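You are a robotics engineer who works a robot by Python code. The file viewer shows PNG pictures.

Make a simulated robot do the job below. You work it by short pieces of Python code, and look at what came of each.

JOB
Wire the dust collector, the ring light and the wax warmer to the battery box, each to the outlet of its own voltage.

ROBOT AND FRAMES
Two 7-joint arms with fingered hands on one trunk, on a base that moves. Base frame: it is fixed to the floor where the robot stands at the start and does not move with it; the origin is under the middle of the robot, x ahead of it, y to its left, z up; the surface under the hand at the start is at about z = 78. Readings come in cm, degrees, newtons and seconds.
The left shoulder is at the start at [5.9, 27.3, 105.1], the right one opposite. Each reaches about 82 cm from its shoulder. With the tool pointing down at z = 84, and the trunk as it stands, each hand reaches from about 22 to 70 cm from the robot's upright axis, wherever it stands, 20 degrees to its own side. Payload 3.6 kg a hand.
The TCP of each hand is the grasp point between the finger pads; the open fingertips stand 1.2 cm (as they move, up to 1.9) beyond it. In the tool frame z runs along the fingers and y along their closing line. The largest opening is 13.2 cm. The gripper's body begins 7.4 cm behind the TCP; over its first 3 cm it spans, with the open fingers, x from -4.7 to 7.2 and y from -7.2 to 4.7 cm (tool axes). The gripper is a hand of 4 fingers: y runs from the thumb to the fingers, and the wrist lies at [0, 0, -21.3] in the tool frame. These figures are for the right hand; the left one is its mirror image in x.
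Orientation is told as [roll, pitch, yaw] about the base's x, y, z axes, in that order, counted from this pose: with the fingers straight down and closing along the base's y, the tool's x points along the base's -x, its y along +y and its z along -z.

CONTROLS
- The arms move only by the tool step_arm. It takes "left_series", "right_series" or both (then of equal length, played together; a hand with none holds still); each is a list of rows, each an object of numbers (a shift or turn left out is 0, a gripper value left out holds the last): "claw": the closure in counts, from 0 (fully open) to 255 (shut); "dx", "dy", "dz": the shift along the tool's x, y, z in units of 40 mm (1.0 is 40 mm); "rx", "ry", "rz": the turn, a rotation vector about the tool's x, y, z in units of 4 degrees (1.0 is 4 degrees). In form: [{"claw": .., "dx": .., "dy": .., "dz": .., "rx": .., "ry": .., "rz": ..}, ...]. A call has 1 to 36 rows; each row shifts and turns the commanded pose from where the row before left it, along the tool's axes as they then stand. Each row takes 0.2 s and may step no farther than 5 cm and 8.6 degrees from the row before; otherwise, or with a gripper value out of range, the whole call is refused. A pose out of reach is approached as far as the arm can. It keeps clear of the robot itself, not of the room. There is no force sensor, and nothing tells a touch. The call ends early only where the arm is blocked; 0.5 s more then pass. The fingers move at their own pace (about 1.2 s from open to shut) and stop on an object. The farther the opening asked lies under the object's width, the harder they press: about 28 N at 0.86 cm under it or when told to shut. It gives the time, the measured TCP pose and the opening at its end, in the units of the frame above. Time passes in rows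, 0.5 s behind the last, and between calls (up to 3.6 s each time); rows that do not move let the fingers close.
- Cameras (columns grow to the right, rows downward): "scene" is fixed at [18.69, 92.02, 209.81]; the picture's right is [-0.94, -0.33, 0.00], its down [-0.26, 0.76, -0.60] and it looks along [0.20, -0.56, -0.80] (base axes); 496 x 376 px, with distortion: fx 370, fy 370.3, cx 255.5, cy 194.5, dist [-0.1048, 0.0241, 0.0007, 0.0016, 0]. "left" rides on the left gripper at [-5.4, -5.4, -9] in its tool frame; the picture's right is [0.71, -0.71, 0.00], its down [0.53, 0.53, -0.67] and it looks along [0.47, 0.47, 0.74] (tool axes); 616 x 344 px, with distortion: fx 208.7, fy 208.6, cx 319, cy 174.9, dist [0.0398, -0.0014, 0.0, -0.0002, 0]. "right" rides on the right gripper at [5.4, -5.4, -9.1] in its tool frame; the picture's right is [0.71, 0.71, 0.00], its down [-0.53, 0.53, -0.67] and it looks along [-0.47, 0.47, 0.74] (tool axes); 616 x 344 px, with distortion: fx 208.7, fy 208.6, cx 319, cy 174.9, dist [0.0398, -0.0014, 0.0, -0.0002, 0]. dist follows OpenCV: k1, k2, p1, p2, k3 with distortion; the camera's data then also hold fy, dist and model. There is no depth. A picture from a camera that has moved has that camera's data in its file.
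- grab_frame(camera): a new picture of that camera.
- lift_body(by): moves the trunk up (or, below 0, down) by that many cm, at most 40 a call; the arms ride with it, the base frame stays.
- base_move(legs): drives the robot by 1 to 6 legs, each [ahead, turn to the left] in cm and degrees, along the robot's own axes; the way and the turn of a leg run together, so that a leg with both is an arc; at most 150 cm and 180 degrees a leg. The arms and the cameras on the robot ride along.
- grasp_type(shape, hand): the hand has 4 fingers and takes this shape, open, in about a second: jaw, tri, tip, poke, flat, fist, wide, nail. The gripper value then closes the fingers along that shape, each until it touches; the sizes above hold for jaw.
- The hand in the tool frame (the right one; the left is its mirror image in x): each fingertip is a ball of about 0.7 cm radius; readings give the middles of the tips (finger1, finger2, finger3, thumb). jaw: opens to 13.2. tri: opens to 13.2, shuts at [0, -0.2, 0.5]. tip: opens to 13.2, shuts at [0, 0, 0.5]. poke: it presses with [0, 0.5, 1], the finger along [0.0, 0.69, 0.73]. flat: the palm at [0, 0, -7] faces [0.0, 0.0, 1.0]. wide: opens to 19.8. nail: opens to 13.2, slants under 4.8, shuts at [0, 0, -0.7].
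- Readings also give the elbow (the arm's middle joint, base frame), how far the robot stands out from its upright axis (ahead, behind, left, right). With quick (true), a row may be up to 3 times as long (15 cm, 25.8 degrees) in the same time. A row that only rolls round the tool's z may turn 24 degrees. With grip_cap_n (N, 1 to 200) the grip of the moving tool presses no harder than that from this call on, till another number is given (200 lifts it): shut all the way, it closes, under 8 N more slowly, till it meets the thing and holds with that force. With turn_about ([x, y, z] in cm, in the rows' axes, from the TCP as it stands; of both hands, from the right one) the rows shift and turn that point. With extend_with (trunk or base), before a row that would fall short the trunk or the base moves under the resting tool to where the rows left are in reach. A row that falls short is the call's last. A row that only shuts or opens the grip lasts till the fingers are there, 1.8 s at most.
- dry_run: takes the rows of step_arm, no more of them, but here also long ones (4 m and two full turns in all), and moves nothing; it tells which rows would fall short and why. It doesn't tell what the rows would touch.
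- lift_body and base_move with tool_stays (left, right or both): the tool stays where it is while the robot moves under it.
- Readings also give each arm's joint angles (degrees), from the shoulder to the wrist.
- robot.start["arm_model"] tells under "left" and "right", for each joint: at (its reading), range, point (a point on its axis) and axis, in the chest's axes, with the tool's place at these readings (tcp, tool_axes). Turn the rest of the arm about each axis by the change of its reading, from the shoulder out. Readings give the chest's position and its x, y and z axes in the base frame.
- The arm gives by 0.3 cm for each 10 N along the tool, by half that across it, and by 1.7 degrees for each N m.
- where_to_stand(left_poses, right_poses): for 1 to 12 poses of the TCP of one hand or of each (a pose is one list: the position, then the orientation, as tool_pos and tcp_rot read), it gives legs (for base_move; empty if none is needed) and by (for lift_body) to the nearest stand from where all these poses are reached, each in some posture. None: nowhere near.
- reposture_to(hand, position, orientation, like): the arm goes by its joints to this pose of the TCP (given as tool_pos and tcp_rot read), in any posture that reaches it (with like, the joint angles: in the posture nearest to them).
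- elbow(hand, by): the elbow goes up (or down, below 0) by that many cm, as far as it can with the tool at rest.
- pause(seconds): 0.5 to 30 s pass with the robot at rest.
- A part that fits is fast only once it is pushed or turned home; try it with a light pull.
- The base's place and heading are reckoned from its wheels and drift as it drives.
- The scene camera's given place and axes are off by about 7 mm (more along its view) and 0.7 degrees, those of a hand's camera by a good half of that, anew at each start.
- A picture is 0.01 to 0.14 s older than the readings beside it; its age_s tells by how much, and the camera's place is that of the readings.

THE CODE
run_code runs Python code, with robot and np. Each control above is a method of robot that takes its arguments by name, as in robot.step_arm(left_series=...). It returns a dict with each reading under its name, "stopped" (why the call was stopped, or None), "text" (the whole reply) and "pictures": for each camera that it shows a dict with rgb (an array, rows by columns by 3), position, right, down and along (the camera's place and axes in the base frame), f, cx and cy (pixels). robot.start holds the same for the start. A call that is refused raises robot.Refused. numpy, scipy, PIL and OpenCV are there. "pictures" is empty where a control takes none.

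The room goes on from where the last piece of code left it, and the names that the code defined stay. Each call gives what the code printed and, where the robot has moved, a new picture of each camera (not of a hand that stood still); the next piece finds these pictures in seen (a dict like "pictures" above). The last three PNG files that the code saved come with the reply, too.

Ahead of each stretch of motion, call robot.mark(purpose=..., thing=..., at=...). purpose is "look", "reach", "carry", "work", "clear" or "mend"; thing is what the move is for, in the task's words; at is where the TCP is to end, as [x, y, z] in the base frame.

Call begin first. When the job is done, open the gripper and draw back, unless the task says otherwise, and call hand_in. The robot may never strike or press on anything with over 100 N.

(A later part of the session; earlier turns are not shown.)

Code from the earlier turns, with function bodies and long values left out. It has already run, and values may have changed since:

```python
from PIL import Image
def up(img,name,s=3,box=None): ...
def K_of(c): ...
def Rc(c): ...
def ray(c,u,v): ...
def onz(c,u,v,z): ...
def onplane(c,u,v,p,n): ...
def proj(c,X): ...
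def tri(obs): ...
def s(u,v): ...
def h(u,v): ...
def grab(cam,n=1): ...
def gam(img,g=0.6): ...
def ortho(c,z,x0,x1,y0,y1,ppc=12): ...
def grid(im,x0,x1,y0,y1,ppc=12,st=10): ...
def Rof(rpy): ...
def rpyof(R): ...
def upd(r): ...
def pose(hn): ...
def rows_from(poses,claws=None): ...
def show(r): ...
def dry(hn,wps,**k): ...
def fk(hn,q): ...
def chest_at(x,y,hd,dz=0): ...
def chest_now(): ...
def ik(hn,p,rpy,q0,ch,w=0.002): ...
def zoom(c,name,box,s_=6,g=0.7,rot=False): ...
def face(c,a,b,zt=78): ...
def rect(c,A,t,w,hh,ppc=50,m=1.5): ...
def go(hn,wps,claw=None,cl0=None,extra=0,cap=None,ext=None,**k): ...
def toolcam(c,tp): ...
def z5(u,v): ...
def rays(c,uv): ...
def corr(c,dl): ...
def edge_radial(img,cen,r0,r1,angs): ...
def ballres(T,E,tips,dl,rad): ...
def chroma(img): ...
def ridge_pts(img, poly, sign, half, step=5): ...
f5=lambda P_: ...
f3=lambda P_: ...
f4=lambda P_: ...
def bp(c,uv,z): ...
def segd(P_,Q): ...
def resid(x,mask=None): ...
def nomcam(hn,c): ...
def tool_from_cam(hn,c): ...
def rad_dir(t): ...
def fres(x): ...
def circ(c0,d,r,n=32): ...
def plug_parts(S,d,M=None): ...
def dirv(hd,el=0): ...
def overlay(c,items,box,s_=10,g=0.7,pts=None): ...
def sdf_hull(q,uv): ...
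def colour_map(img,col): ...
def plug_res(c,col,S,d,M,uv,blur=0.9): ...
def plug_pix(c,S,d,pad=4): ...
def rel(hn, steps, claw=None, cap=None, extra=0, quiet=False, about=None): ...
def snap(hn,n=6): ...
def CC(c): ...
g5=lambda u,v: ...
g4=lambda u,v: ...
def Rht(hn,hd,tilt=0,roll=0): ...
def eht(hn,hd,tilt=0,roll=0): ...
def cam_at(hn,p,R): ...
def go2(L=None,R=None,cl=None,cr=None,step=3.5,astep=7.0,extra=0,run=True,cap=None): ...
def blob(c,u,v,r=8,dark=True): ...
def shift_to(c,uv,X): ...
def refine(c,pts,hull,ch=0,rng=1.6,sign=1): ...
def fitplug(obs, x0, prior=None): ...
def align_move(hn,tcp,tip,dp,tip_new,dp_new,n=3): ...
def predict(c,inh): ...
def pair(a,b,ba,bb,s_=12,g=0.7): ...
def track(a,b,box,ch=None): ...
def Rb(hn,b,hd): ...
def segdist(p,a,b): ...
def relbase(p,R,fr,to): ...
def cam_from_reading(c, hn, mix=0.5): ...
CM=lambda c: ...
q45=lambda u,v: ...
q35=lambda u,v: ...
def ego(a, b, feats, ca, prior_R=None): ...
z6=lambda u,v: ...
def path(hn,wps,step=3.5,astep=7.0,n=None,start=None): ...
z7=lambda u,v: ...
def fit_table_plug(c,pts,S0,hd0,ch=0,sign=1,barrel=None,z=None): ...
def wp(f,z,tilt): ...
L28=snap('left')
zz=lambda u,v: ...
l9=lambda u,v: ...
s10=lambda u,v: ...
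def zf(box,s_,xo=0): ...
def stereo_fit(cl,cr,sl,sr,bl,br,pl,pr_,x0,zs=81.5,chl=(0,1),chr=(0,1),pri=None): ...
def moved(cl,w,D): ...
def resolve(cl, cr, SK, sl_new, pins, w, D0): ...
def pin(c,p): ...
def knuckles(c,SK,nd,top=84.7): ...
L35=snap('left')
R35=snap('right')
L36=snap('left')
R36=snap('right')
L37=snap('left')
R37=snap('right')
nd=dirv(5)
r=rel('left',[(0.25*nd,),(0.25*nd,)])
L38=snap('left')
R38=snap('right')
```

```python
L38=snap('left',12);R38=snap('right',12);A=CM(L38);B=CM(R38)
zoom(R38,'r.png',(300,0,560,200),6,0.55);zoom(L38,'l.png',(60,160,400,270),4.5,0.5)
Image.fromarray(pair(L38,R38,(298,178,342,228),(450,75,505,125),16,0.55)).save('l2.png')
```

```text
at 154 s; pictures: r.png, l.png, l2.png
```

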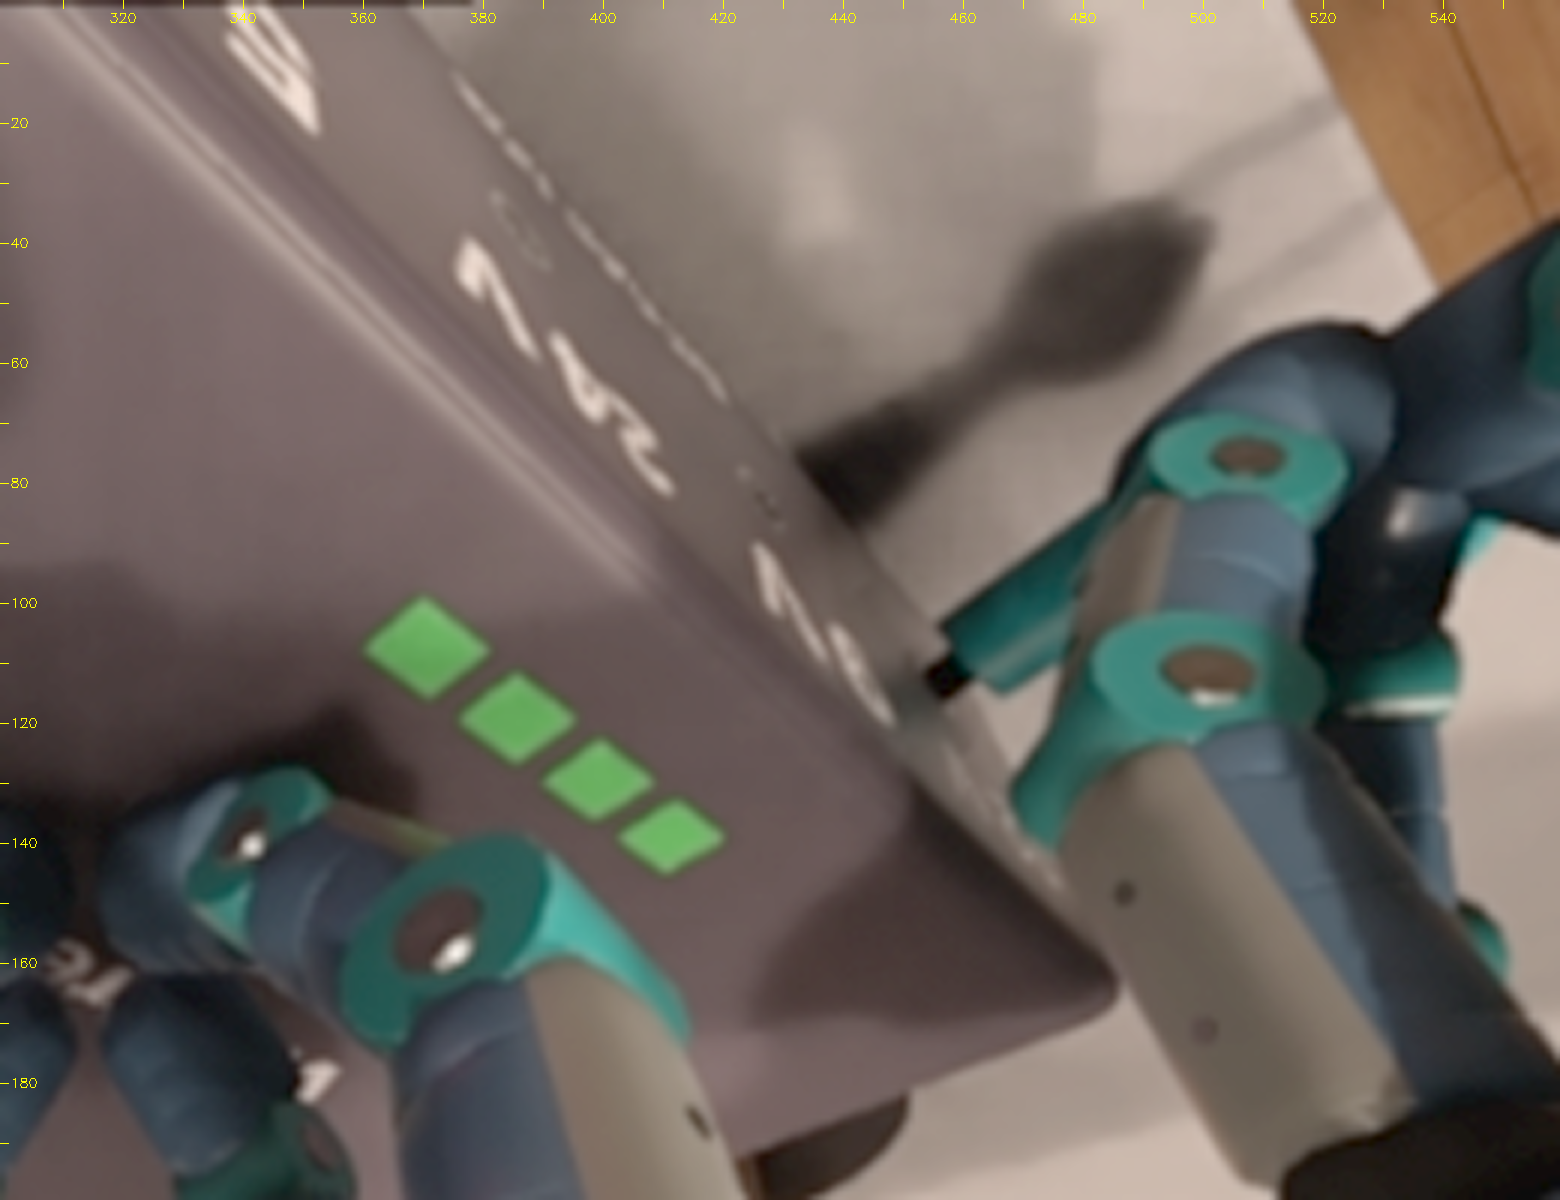

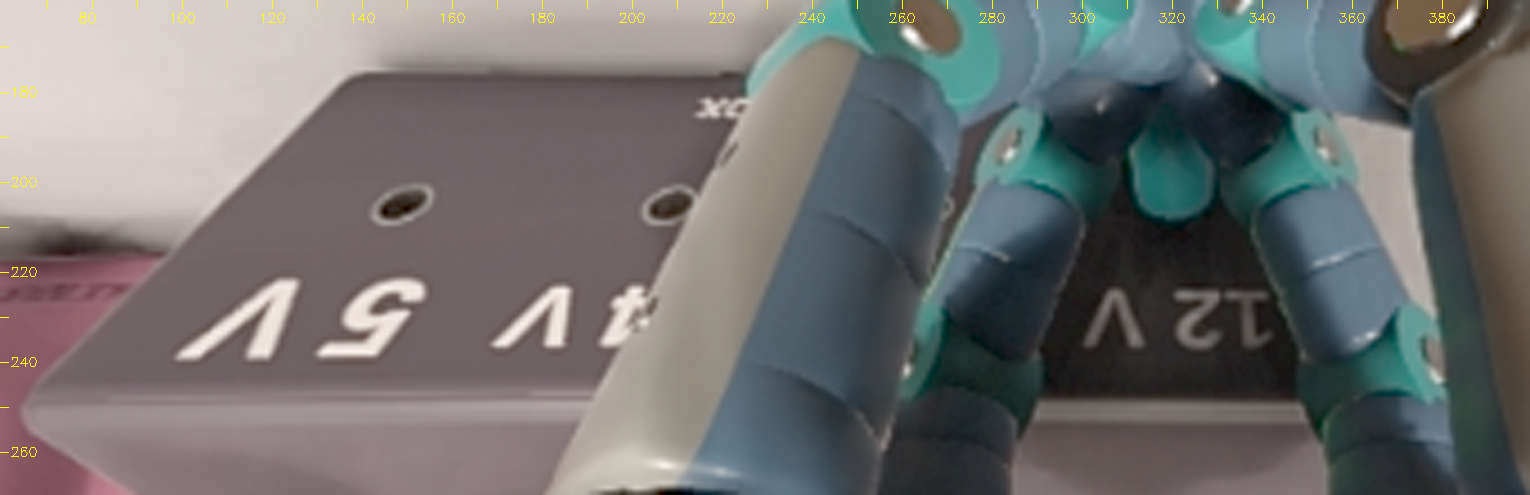

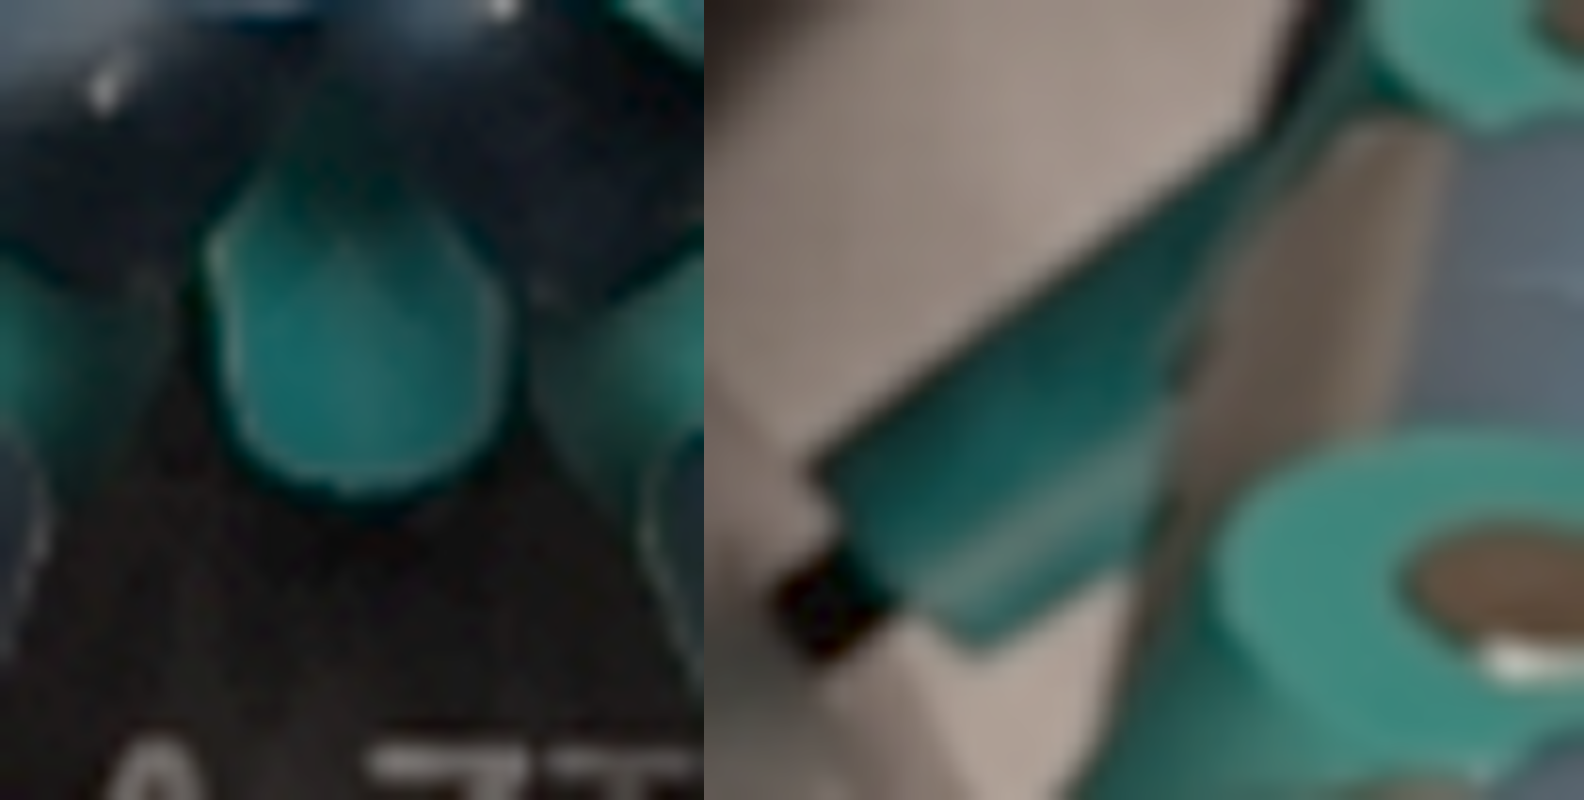

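```python
zl45=zf((60,160),4.5);z6=zf((300,0),6)
o5,o24=[onz(A,*p,81.5) for p in zl45([(403,205),(673,206)])]
te=[onz(A,*p,84.7) for p in zl45([(100,408),(570,408),(1050,411),(1290,412)])];print(o5,o24,te)
hb=np.degrees(np.arctan2(te[0][0]-te[-1][0],te[-1][1]-te[0][1]));print('box heading (left cam)',hb,np.degrees(np.arctan2(o5[0]-o24[0],o24[1]-o5[1])))
led=[onz(B,*p,84.75) for p in z6([(427,648),(518,719),(598,781),(671,837)])];print('box heading (right cam)',np.degrees(np.arctan2(led[0][0]-led[3][0],led[3][1]-led[0][1])))
SK=o5+12.13*dirv(hb+90);print('socket',SK,proj(A,SK))
zl=zf((298,178),16);zr=zf((450,75),16,704)
sr=zr([(795,625)])[0];print('right sees socket at',onz(B,*sr,81.5),'24V',onz(B,*z6([(521,230)])[0],81.5))
B2,e=shift_to(B,sr,SK);print(e)
bl=zl([(207,260),(215,350),(235,440),(280,478),(360,494),(440,478),(492,430),(512,320)]);br=zr([(830,450),(930,372),(1030,297),(1130,220),(1240,140),(825,505),(935,632),(1010,640),(1060,608),(1115,572)])
x=np.r_[SK-2.7*nd,6,0];bl=np.array(bl);br=np.array(br)
for it in range(3):
    x,sd,fu=fitplug([(A,0,bl,.5),(B2,0,br,.3),(B2,2,zr([(805,565),(860,635)]),.4)],x);pr=plug_parts(x[:3],dirv(x[3],x[4]))
    if it<2: br=refine(B2,br,proj(B2,pr[0]),0,1.0,1)
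print(x,sd,np.round(fu,1));d3=dirv(x[3],x[4]);nb=dirv(hb);t=x[:3]+3.1*d3-SK;print('tip along,left,up',t@nb,t@dirv(hb+90),t[2]);knuckles(A,SK,nb)
print('in hand',A['tcp'][1].T@(x[:3]-A['tcp'][0]))
Image.fromarray(np.hstack([overlay(A,[(x[:3],d3)],(298,178,342,228),16,0.5,pts=[circ(SK,nb,.36)]),overlay(B2,[(x[:3],d3)],(445,70,505,120),16,0.55,pts=[circ(SK,nb,.36)])])).save('l.png')
```

```text
[31.09 17.89 81.5 ] [30.87 21.87 81.5 ] [array([31.32, 16.14, 84.7 ]), array([31.2, 21.7, 84.7]), array([30.99, 28.02, 84.7 ]), array([30.8 , 31.32, 84.7 ])]
box heading (left cam) 1.9839059714604201 3.1844315918585497
box heading (right cam) 2.9713981229553084
socket [30.67 30.01 81.5 ] [[323.94 208.46]]
right sees socket at [30.44 29.83 81.5 ] 24V [30.89 21.9  81.5 ]
[0.22 0.06 0.1 ]
[28.07 29.21 81.67 16.8  -2.96] [0.02 0.08 0.08 2.4  2.33] [-1.2  1.7  3.3 -0.3 -5.3 -5.4 -3.9  1.5  0.1  0.3  0.3 -0.1  0.   0.1  0.7  1.   1.1  0.  -2.7 -3. ]
tip along,left,up 0.3629573299459109 0.07924803910678882 0.008182294965592973
knuckle: to face 1.56, over top 0.77
knuckle: to face 1.82, over top 0.81
in hand [1.11 1.41 0.63]
at 154 s; pictures: l.png
```

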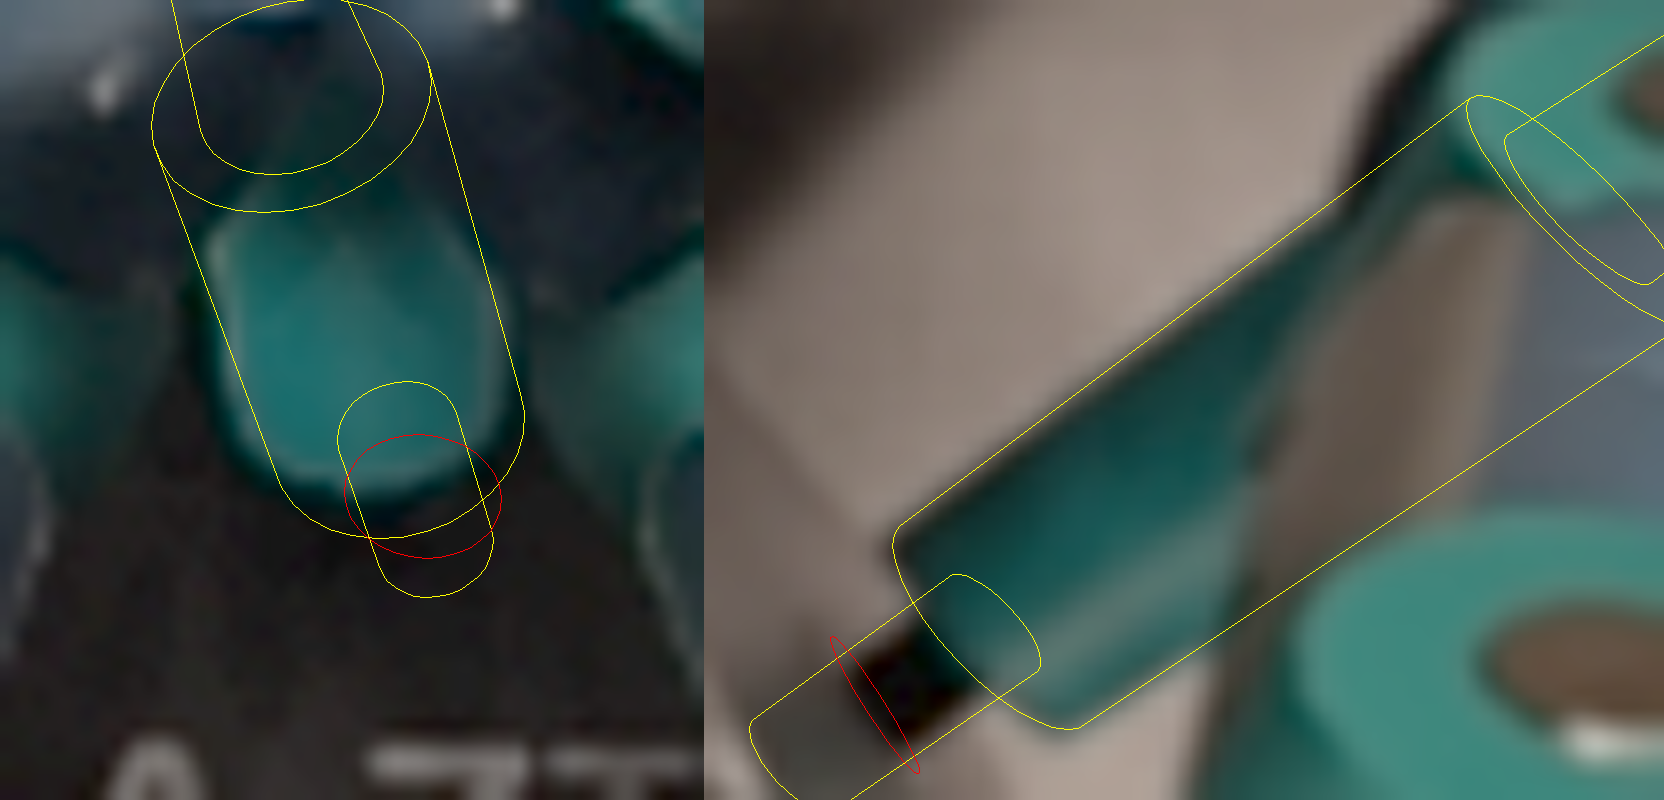

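```python
SK=onz(A,321.5,206.4,81.5);B2,e=shift_to(B,sr,SK);print(SK,e)
x=np.r_[SK-2.7*nd,6,0]
for it in range(3):
    x,sd,fu=fitplug([(A,0,bl,.4),(B2,0,br,.3),(B2,2,zr([(805,565),(860,635)]),.5)],x);pr=plug_parts(x[:3],dirv(x[3],x[4]))
    if it<2: bl=refine(A,bl,proj(A,pr[0]),[0,1,0],1.0,-1)
print(x,sd,np.round(fu,1));d3=dirv(x[3],x[4]);hb=2.8;nb=dirv(hb);t=x[:3]+3.1*d3-SK;print('tip along,left,up',t@nb,t@dirv(hb+90),t[2]);knuckles(A,SK,nb)
print('in hand',A['tcp'][1].T@(x[:3]-A['tcp'][0]),A['tcp'][0])
Image.fromarray(np.hstack([overlay(A,[(x[:3],d3)],(298,178,342,228),16,0.5,pts=[circ(SK,nb,.36)]),overlay(B2,[(x[:3],d3)],(445,70,505,120),16,0.55,pts=[circ(SK,nb,.36),np.array([SK,SK-3*nb])])])).save('l.png')
```

```text
[30.46 29.81 81.5 ] [ 0.02 -0.01 -0.01]
[27.86 29.21 81.49 13.67  0.04] [0.01 0.06 0.05 1.82 1.74] [-0.2  0.9  1.5 -0.3 -0.6 -0.8  0.1  1.9  0.2  0.3  0.3 -0.1 -0.  -0.   0.6  0.7  0.9 -0.1 -2.1 -2.6]
tip along,left,up 0.4226270119166954 0.11034695584740979 -0.003984069338144991
knuckle: to face 1.37, over top 0.77
knuckle: to face 1.56, over top 0.81
in hand [0.98 1.26 0.8 ] [26.27 29.27 82.31]
at 154 s; pictures: l.png
```

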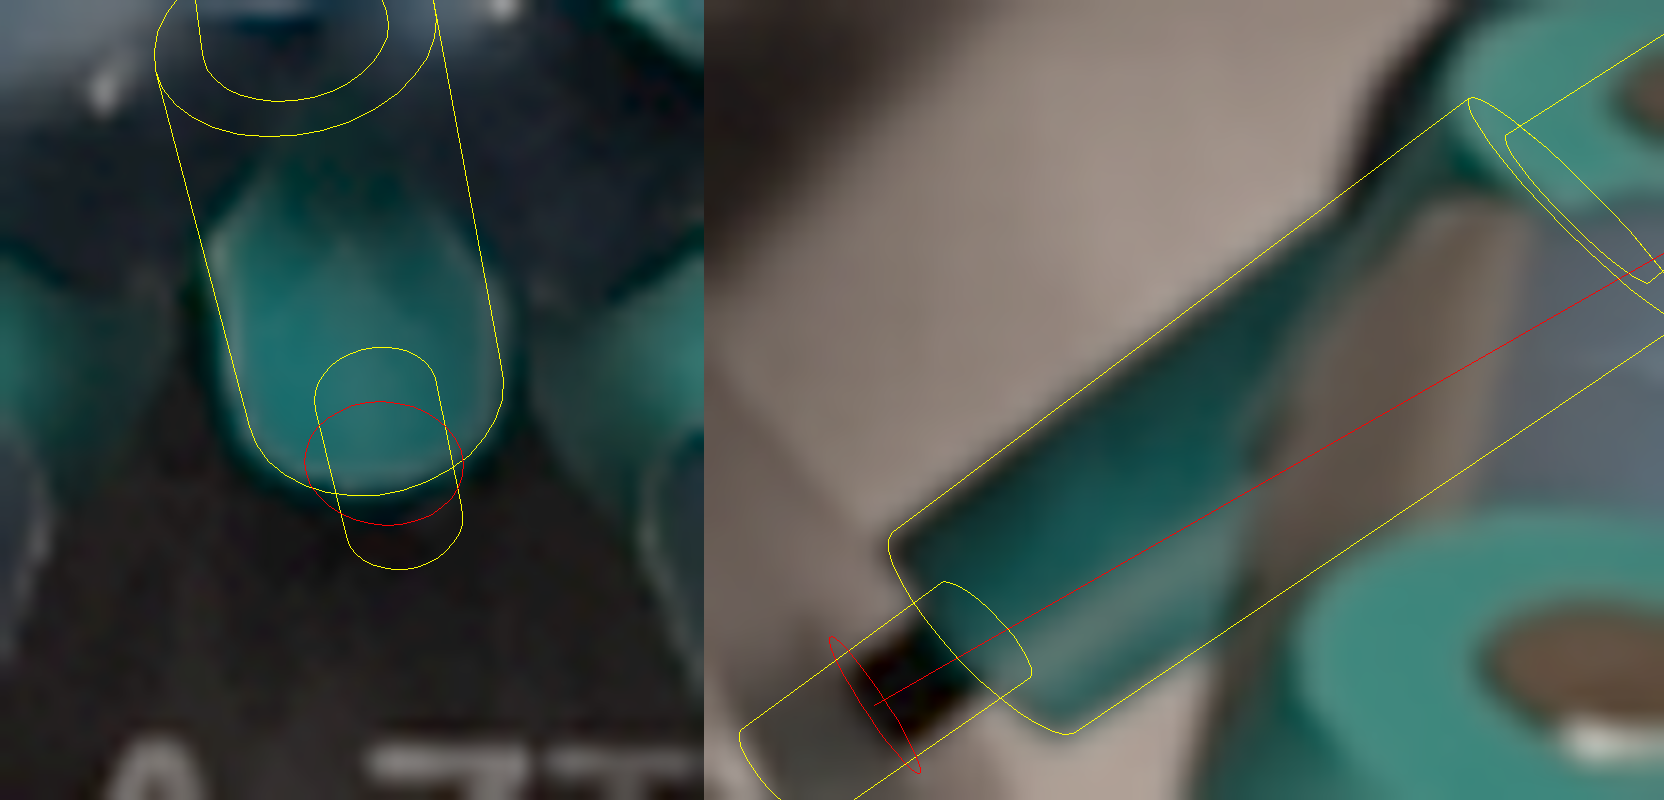

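```python
nd=dirv(3);lt=dirv(93)
r=rel('left',[(-0.3*nd+0.15*lt+[0,0,0.07],),(0.22*lt+[0,0,0.1],)])
L39=snap('left',8);R39=snap('right',8)
print('label',track(L38,L39,(317,222,344,240)),'box',track(R38,R39,(360,98,430,150)))
def axis_view(cl,cr,SKl,SKr,nb,bl_,br_,s_=14):
    return np.hstack([overlay(cl,[],bl_,s_,0.5,pts=[np.array([SKl+k*lt_*0.575,SKl-3*nb+k*lt_*0.575]) for lt_ in[np.cross([0,0,1],nb)] for k in(-1,1)]),overlay(cr,[],br_,s_,0.55,pts=[np.array([p,p-3*nb]) for p in[SKr+k*0.575*np.cross(nb,(SKr-cr['position'])/np.linalg.norm(np.cross(nb,SKr-cr['position']))) for k in(-1,1)]])])
A=CM(L39);s1=track(L38,L39,(317,222,344,240))[0];s2=track(R38,R39,(425,88,450,122))[0];print(s2)
SKl=onz(A,321.5+s1[0]*.9,206.4+s1[1]*.9,81.5);B=dict(B2,rgb=R39['rgb']);SKr=onz(B,*(np.array(sr)+s2),81.5)
Image.fromarray(axis_view(A,B,SKl,SKr,dirv(3),(295,175,345,230),(445,70,505,125))).save('l.png')
```

```text
stopped None t 156.3 left [26.2, 29.52, 82.55] [-0.2, 0.1, -130.3] w 0.68 [[-0.26, 0.0, 0.12], [0.01, 0.86, 0.55], [0.71, 0.02, 0.42], [0.04, -0.64, 0.29]]
label (array([-3.02, -2.06]), 0.1) box (array([-0.12,  0.7 ]), 0.02)
[-0.12  0.8 ]
at 156 s; pictures: scene, l.png
```

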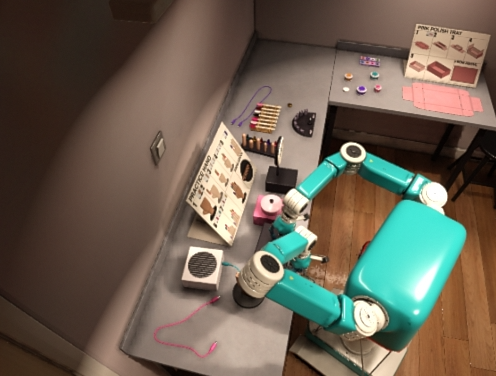

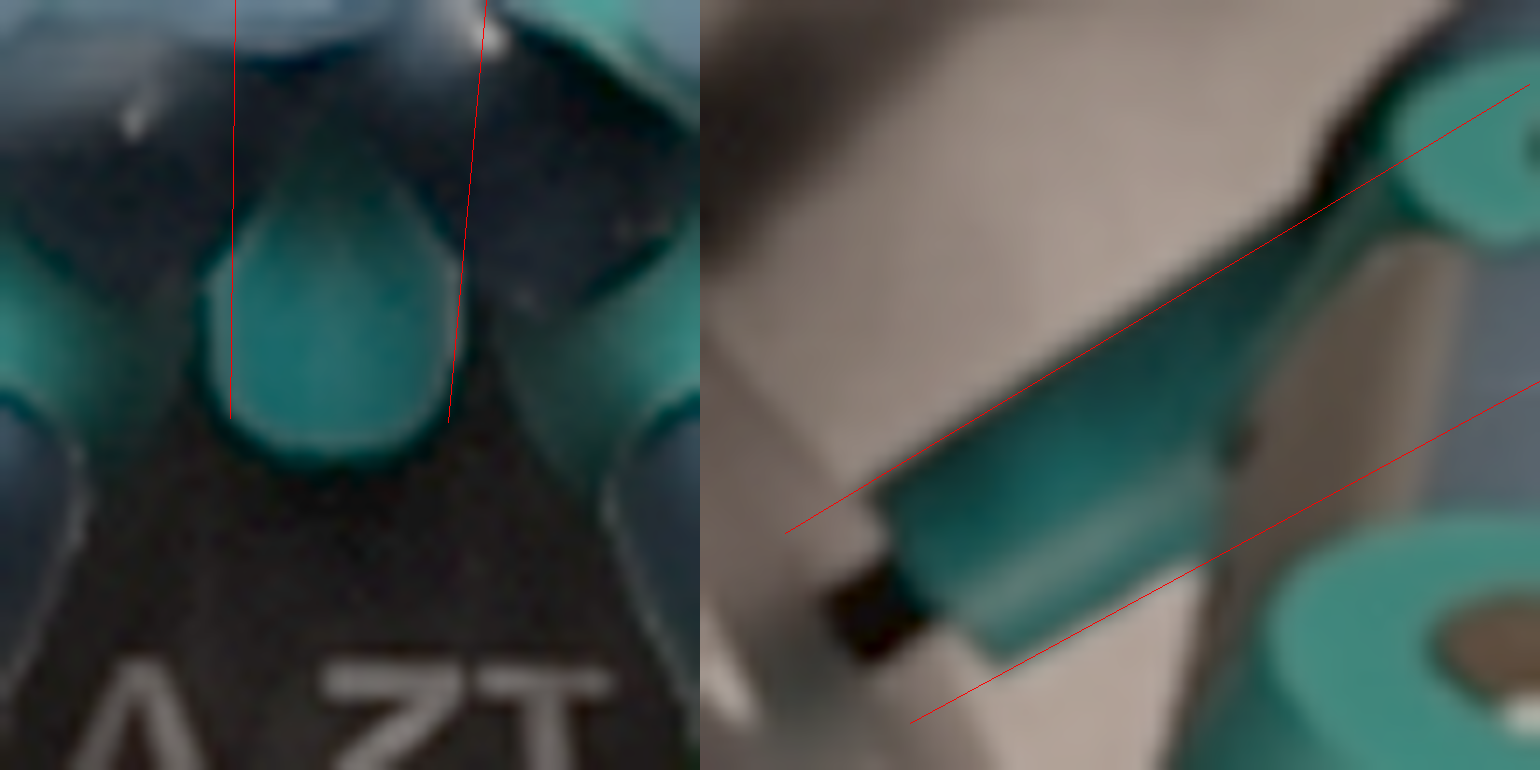

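```python
r=rel('left',[(0.2*nd+0.08*lt,),(0.25*nd,)])
L40=snap('left',8);R40=snap('right',8)
def inspect(La,Lb,Ra,Rb_):
    global SKl,SKr
    s1=track(La,Lb,(314,220,341,238))[0];s2=track(Ra,Rb_,(425,88,450,122))[0];print('label',s1,'box',s2)
    u=proj(CM(La),SKl)[0]+0.9*s1;SKl=onz(CM(Lb),*u,81.5);B=dict(B2,rgb=Rb_['rgb']);SKr=onz(B,*(proj(B,SKr)[0]+s2),81.5)
    Image.fromarray(axis_view(CM(Lb),B,SKl,SKr,nd,(295,175,345,230),(440,75,500,130))).save('l.png')
inspect(L39,L40,R39,R40)
```

```text
stopped None t 157.1 left [26.66, 29.73, 82.48] [-0.3, 0.1, -130.4] w 0.66 [[-0.26, 0.0, 0.12], [0.01, 0.86, 0.55], [0.76, 0.03, 0.4], [0.04, -0.64, 0.29]]
label [-0.73 -3.66] box [ 0.05 -0.01]
at 157 s; pictures: scene, left, l.png
```

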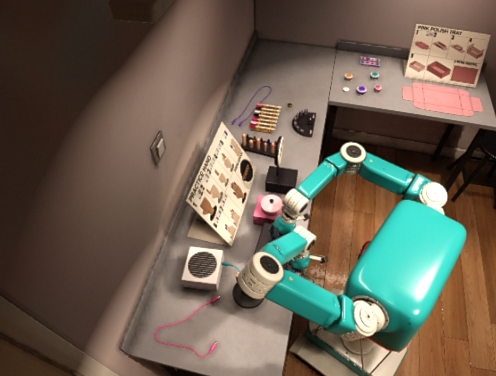

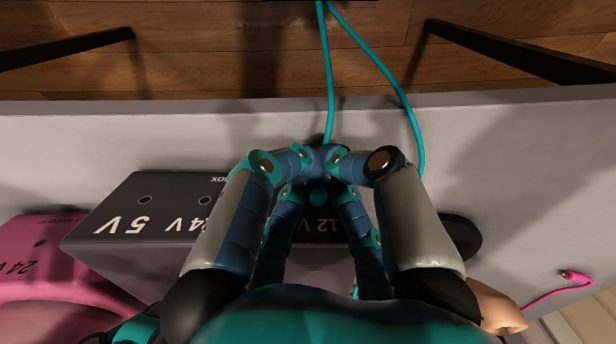

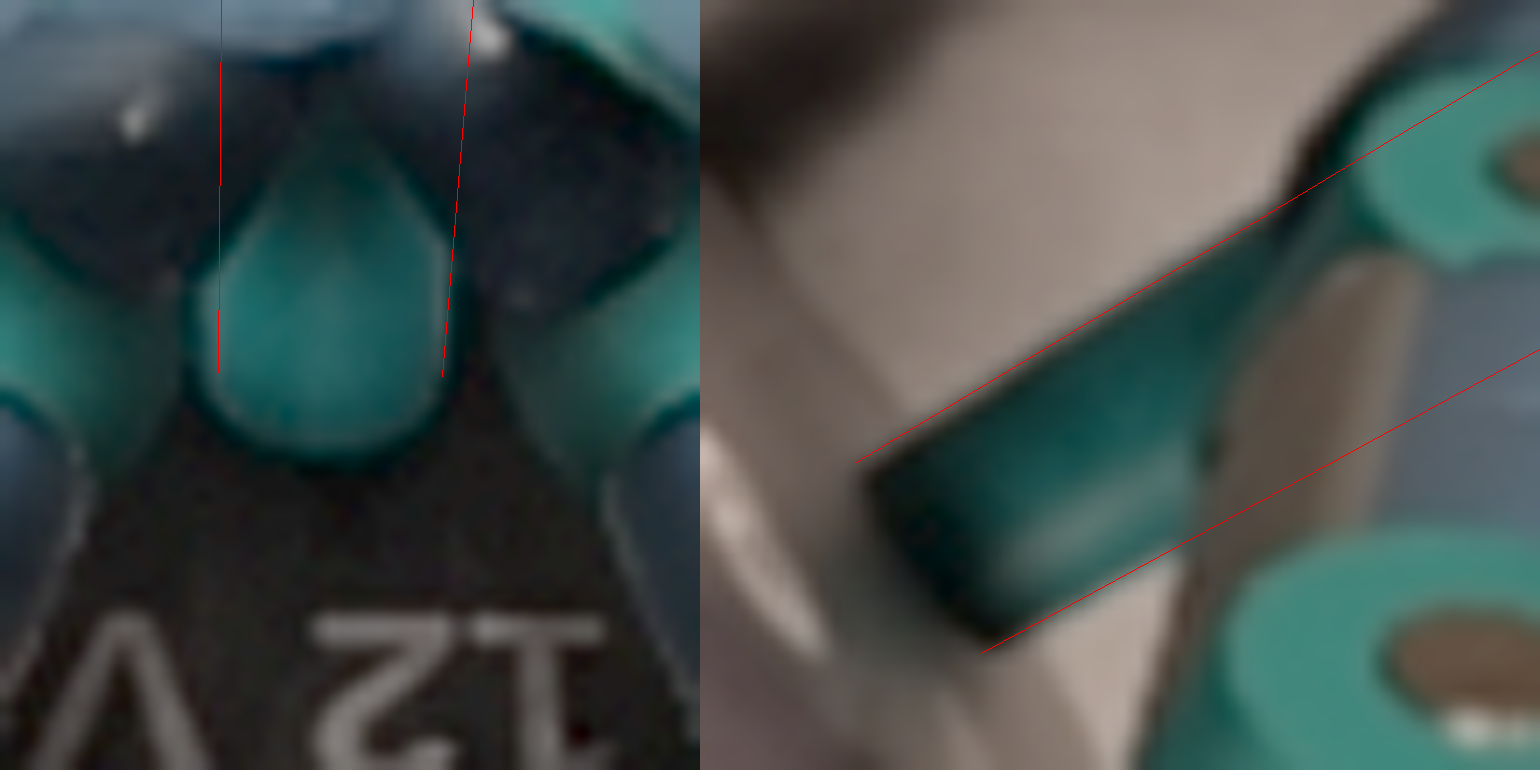

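```python
r=rel('left',[(0.22*nd,)])
L41=snap('left');R41=snap('right');inspect(L40,L41,R40,R41);import shutil;shutil.copy('l.png','l1.png')
r=rel('left',[(-0.45*nd,),(-0.4*nd,),(-0.2*nd,)])
L42=snap('left');R42=snap('right');inspect(L41,L42,R41,R42)
```

```text
stopped None t 157.5 left [26.67, 29.73, 82.48] [-0.4, 0.0, -130.3] w 0.67 [[-0.21, 0.01, 0.12], [0.01, 0.86, 0.55], [0.76, 0.03, 0.4], [0.04, -0.64, 0.29]]
label [-0.08 -0.14] box [0.04 0.08]
stopped None t 158.4 left [26.67, 29.69, 82.6] [0.2, 0.6, -130.1] w 0.67 [[-0.21, 0.01, 0.12], [-0.05, 0.92, 0.49], [0.71, 0.01, 0.37], [0.04, -0.64, 0.29]]
label [ 0.12 -1.02] box [-0.09 -0.2 ]
at 159 s; pictures: scene, l1.png, l.png
```

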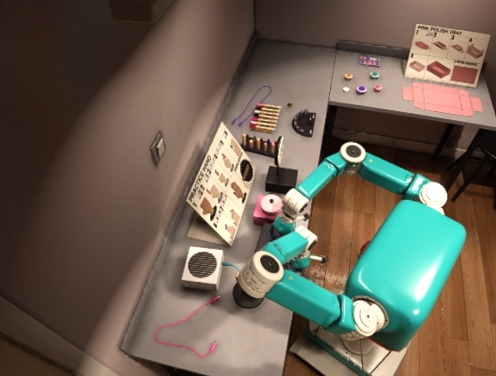

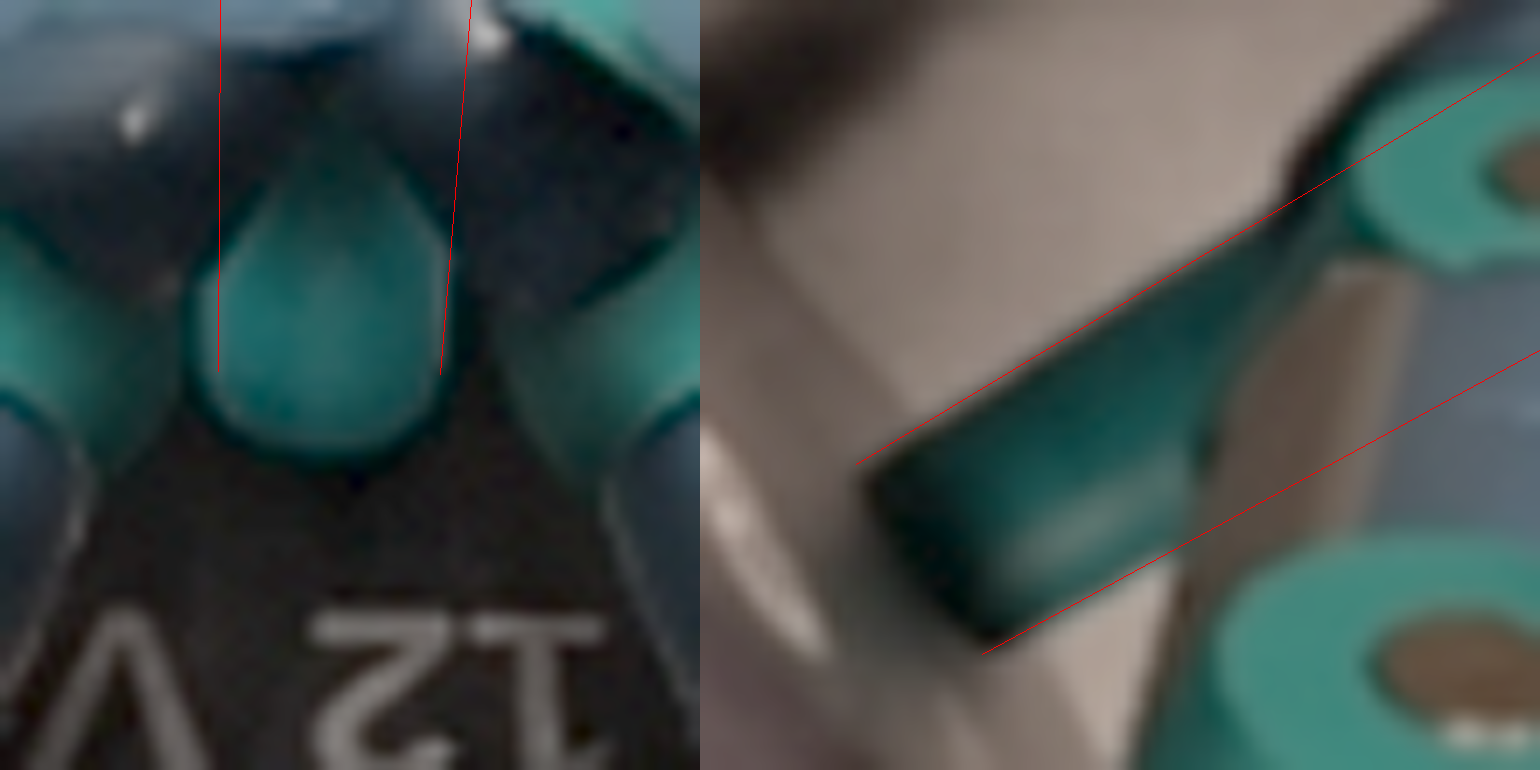

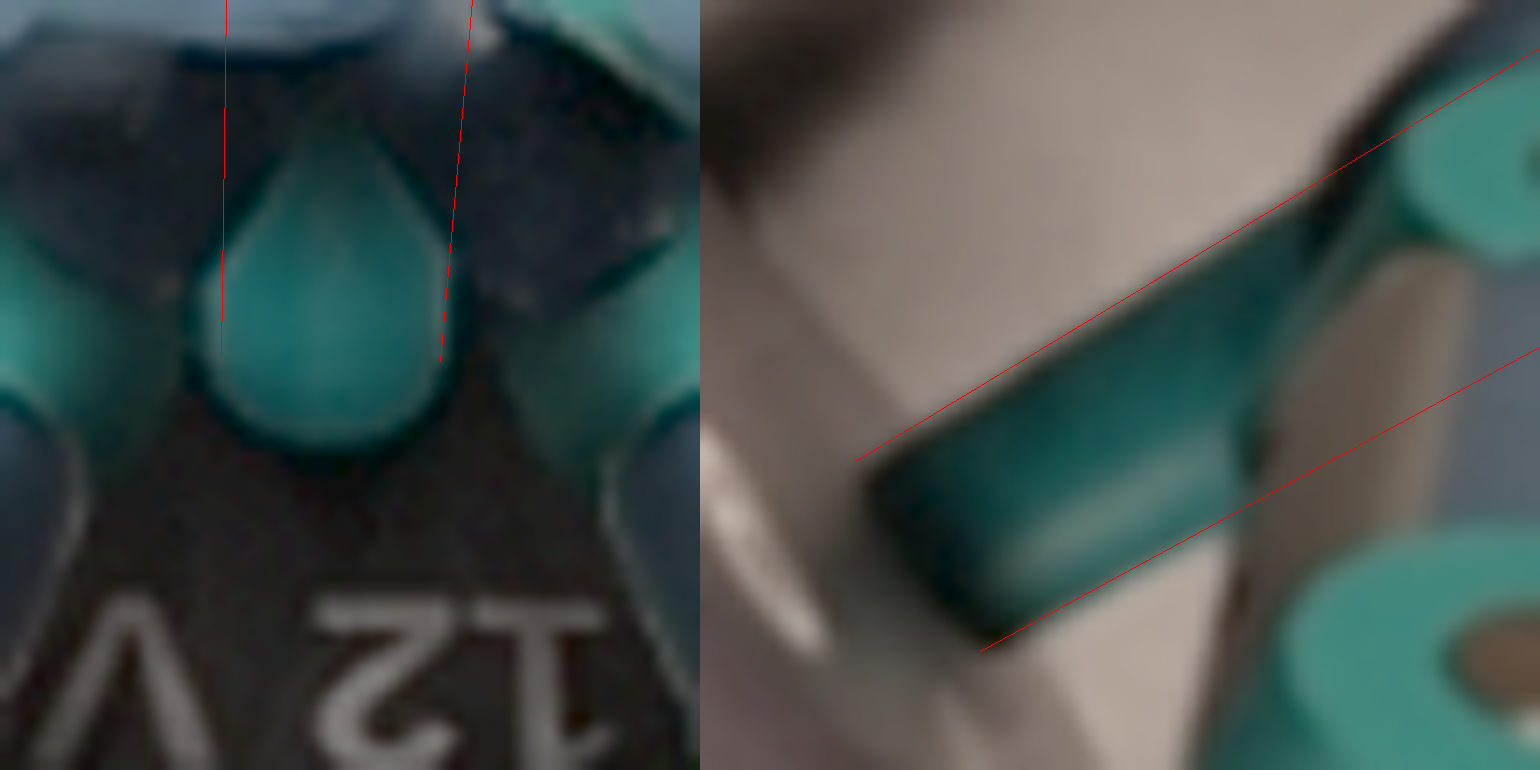

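```python
r=rel('left',[(-0.18*nd,)])
L43=snap('left');R43=snap('right');inspect(L42,L43,R42,R43);shutil.copy('l.png','l1.png')
robot.mark(purpose='clear',thing='teal plug in the 12 V outlet',at=[25.5,29.6,86])
r=rel('left',[(0.15*nd,),([0,0,0],)],claw=[235,218],quiet=True)
r=rel('left',[(-0.3*nd+[0,0,0.9],),(-0.5*nd+[0,0,2.0],)],claw=[215,200])
R44=snap('right');zoom(R44,'r.png',(420,20,580,150),8,0.55)
A=CM(L28);pk=[onz(A,u/2.4-.5,v/2.4-.5,78.3) for u,v in[(998,200),(1030,232),(1095,268),(1125,310),(1145,347),(1180,345),(1220,295),(1250,210),(1280,145),(1340,95),(1355,65),(1338,42)]]
print(np.array(pk)[:,:2].T,np.linalg.norm(np.diff(pk,axis=0),axis=1).sum())
print([onz(A,u/2.4-.5,v/2.4-.5,78.68) for u,v in[(953,167),(985,190),(1258,36),(1318,34)]])
```

```text
stopped None t 161.4 left [26.01, 29.63, 82.57] [0.0, 0.4, -130.1] w 0.47 [[-0.34, 0.02, 0.16], [0.03, 0.77, 0.5], [0.59, -0.04, 0.44], [-0.05, -0.71, 0.38]]
label [-0.42  4.87] box [1. 1.]
stopped None t 164.3 left [25.58, 29.53, 85.39] [0.0, 0.4, -130.1] w 2.82 [[-2.11, 0.05, 0.5], [-0.01, 2.08, 0.62], [2.09, 0.04, 0.5], [0.04, -2.05, 0.51]]
[[53.1  55.61 58.94 62.88 66.71 66.8  62.3  55.75 51.72 49.32 47.87 46.62]
 [51.5  54.26 59.79 63.35 66.32 69.08 69.99 68.71 68.32 70.15 69.98 68.34]] 44.965105493219816
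[array([50.53, 47.95, 78.68]), array([52.21, 50.33, 78.68]), array([45.7 , 63.57, 78.68]), array([46.03, 66.71, 78.68])]
at 164 s; pictures: scene, left, l.png, l1.png, r.png
```

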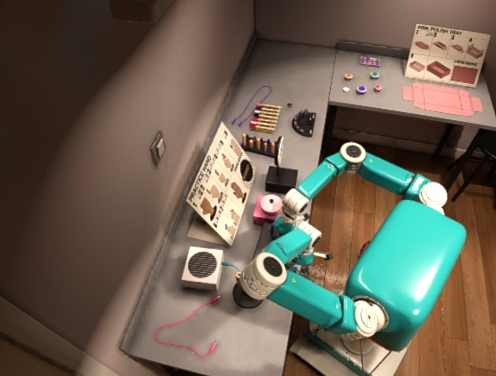

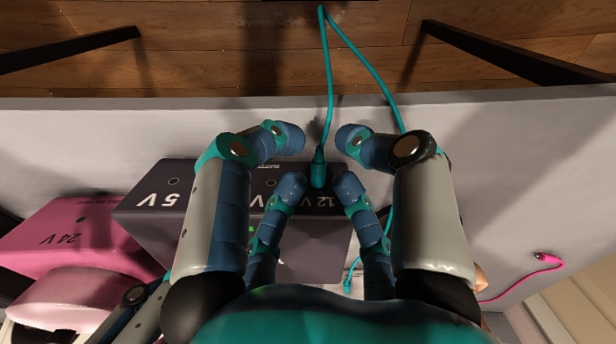

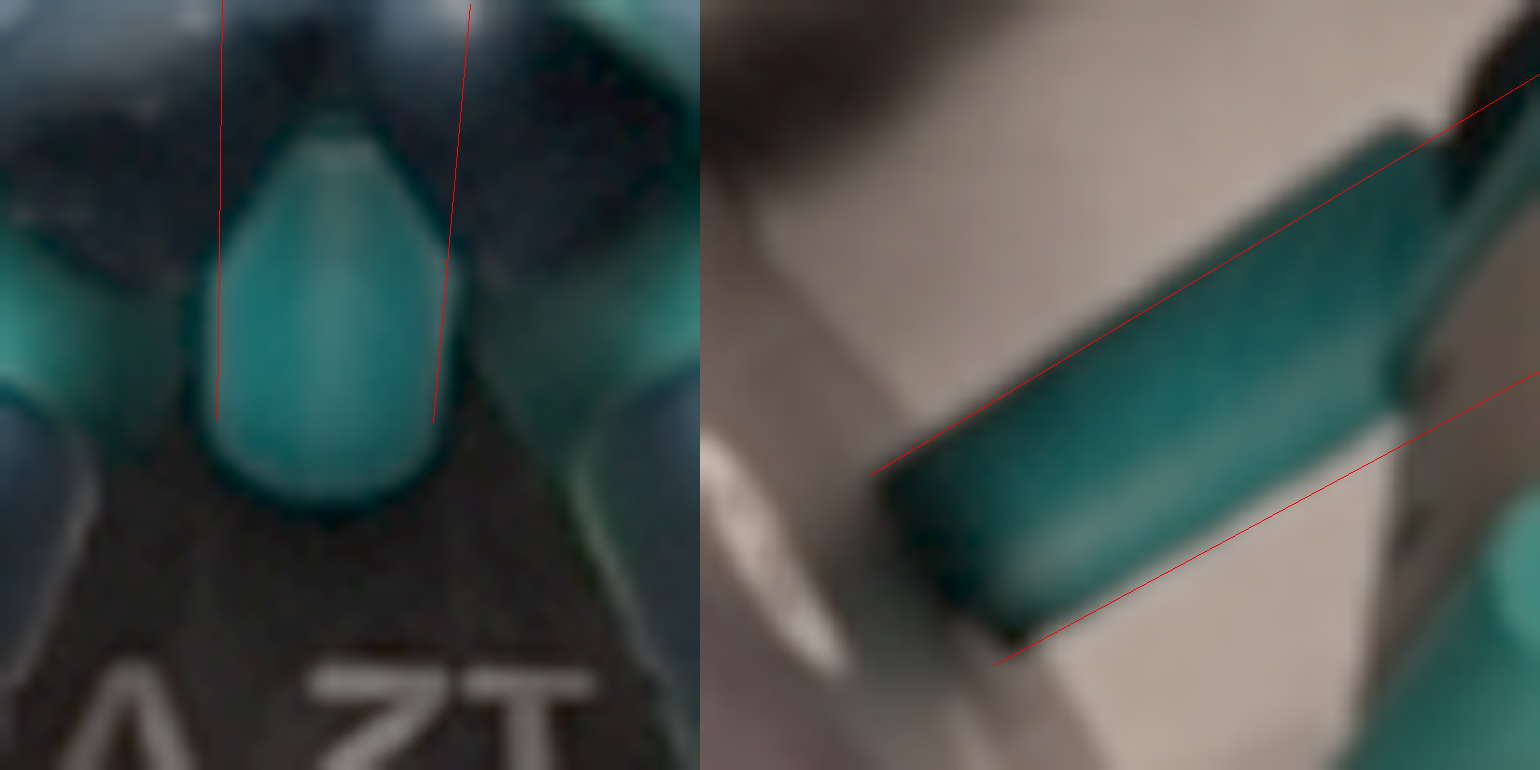

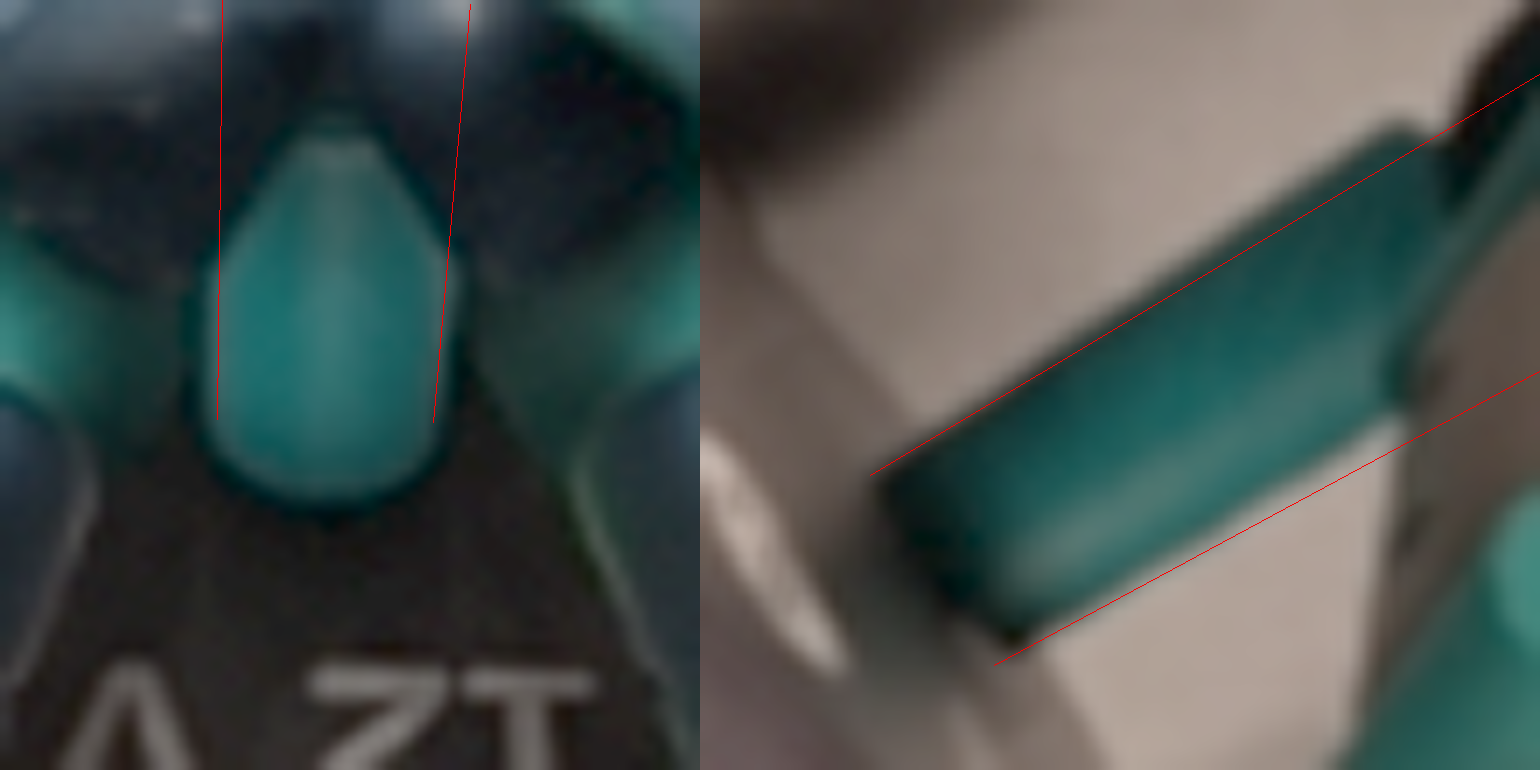

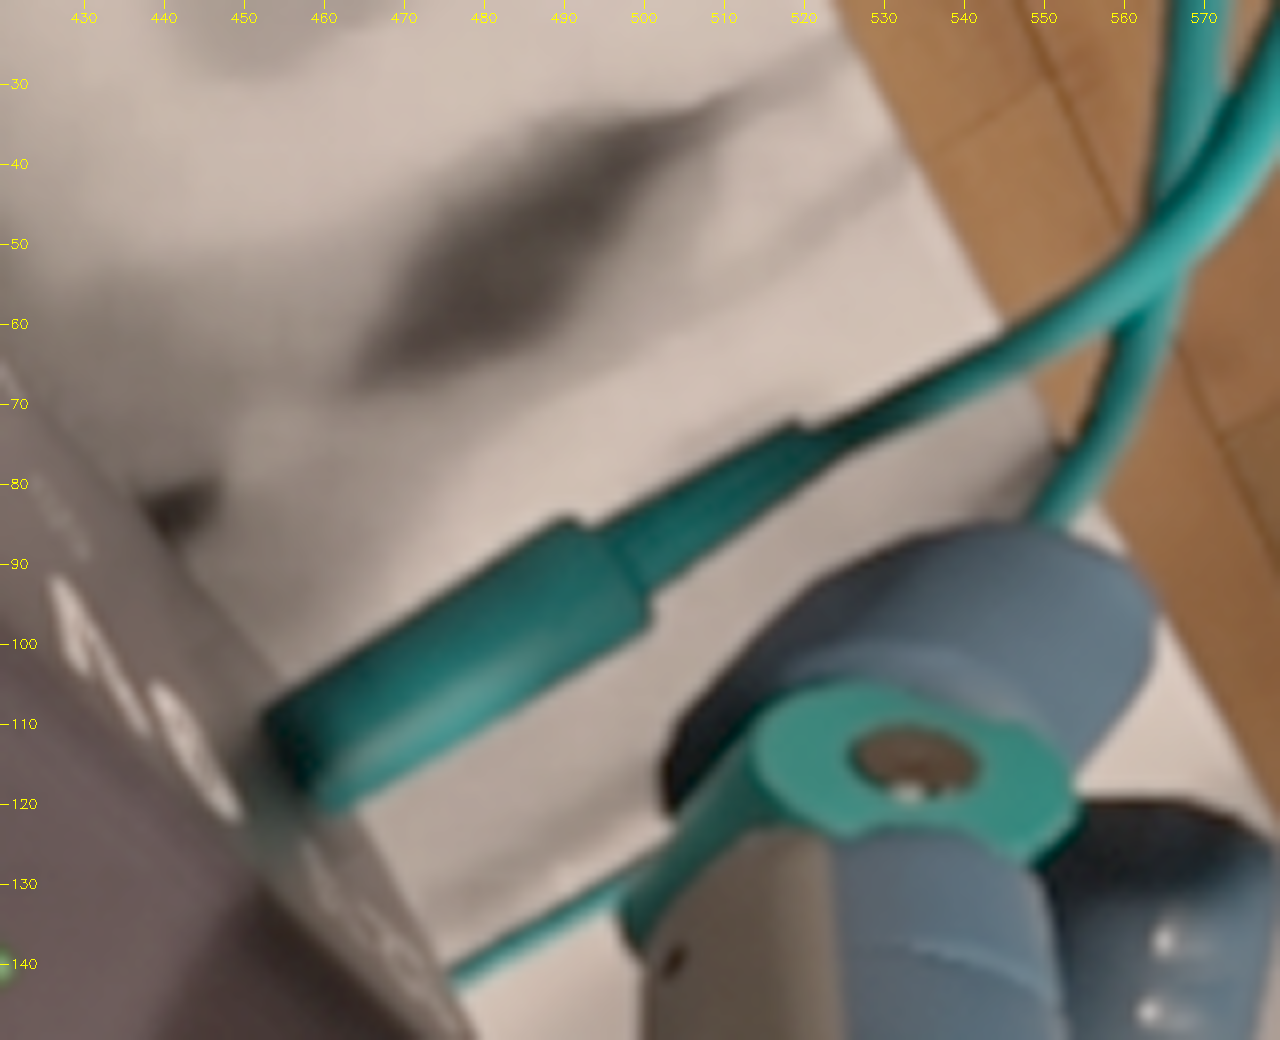

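```python
sc=grab('scene',6)
zoom(sc,'sc.png',(0,0,496,376),3,0.8)
```

```text
at 164 s; pictures: sc.png
```

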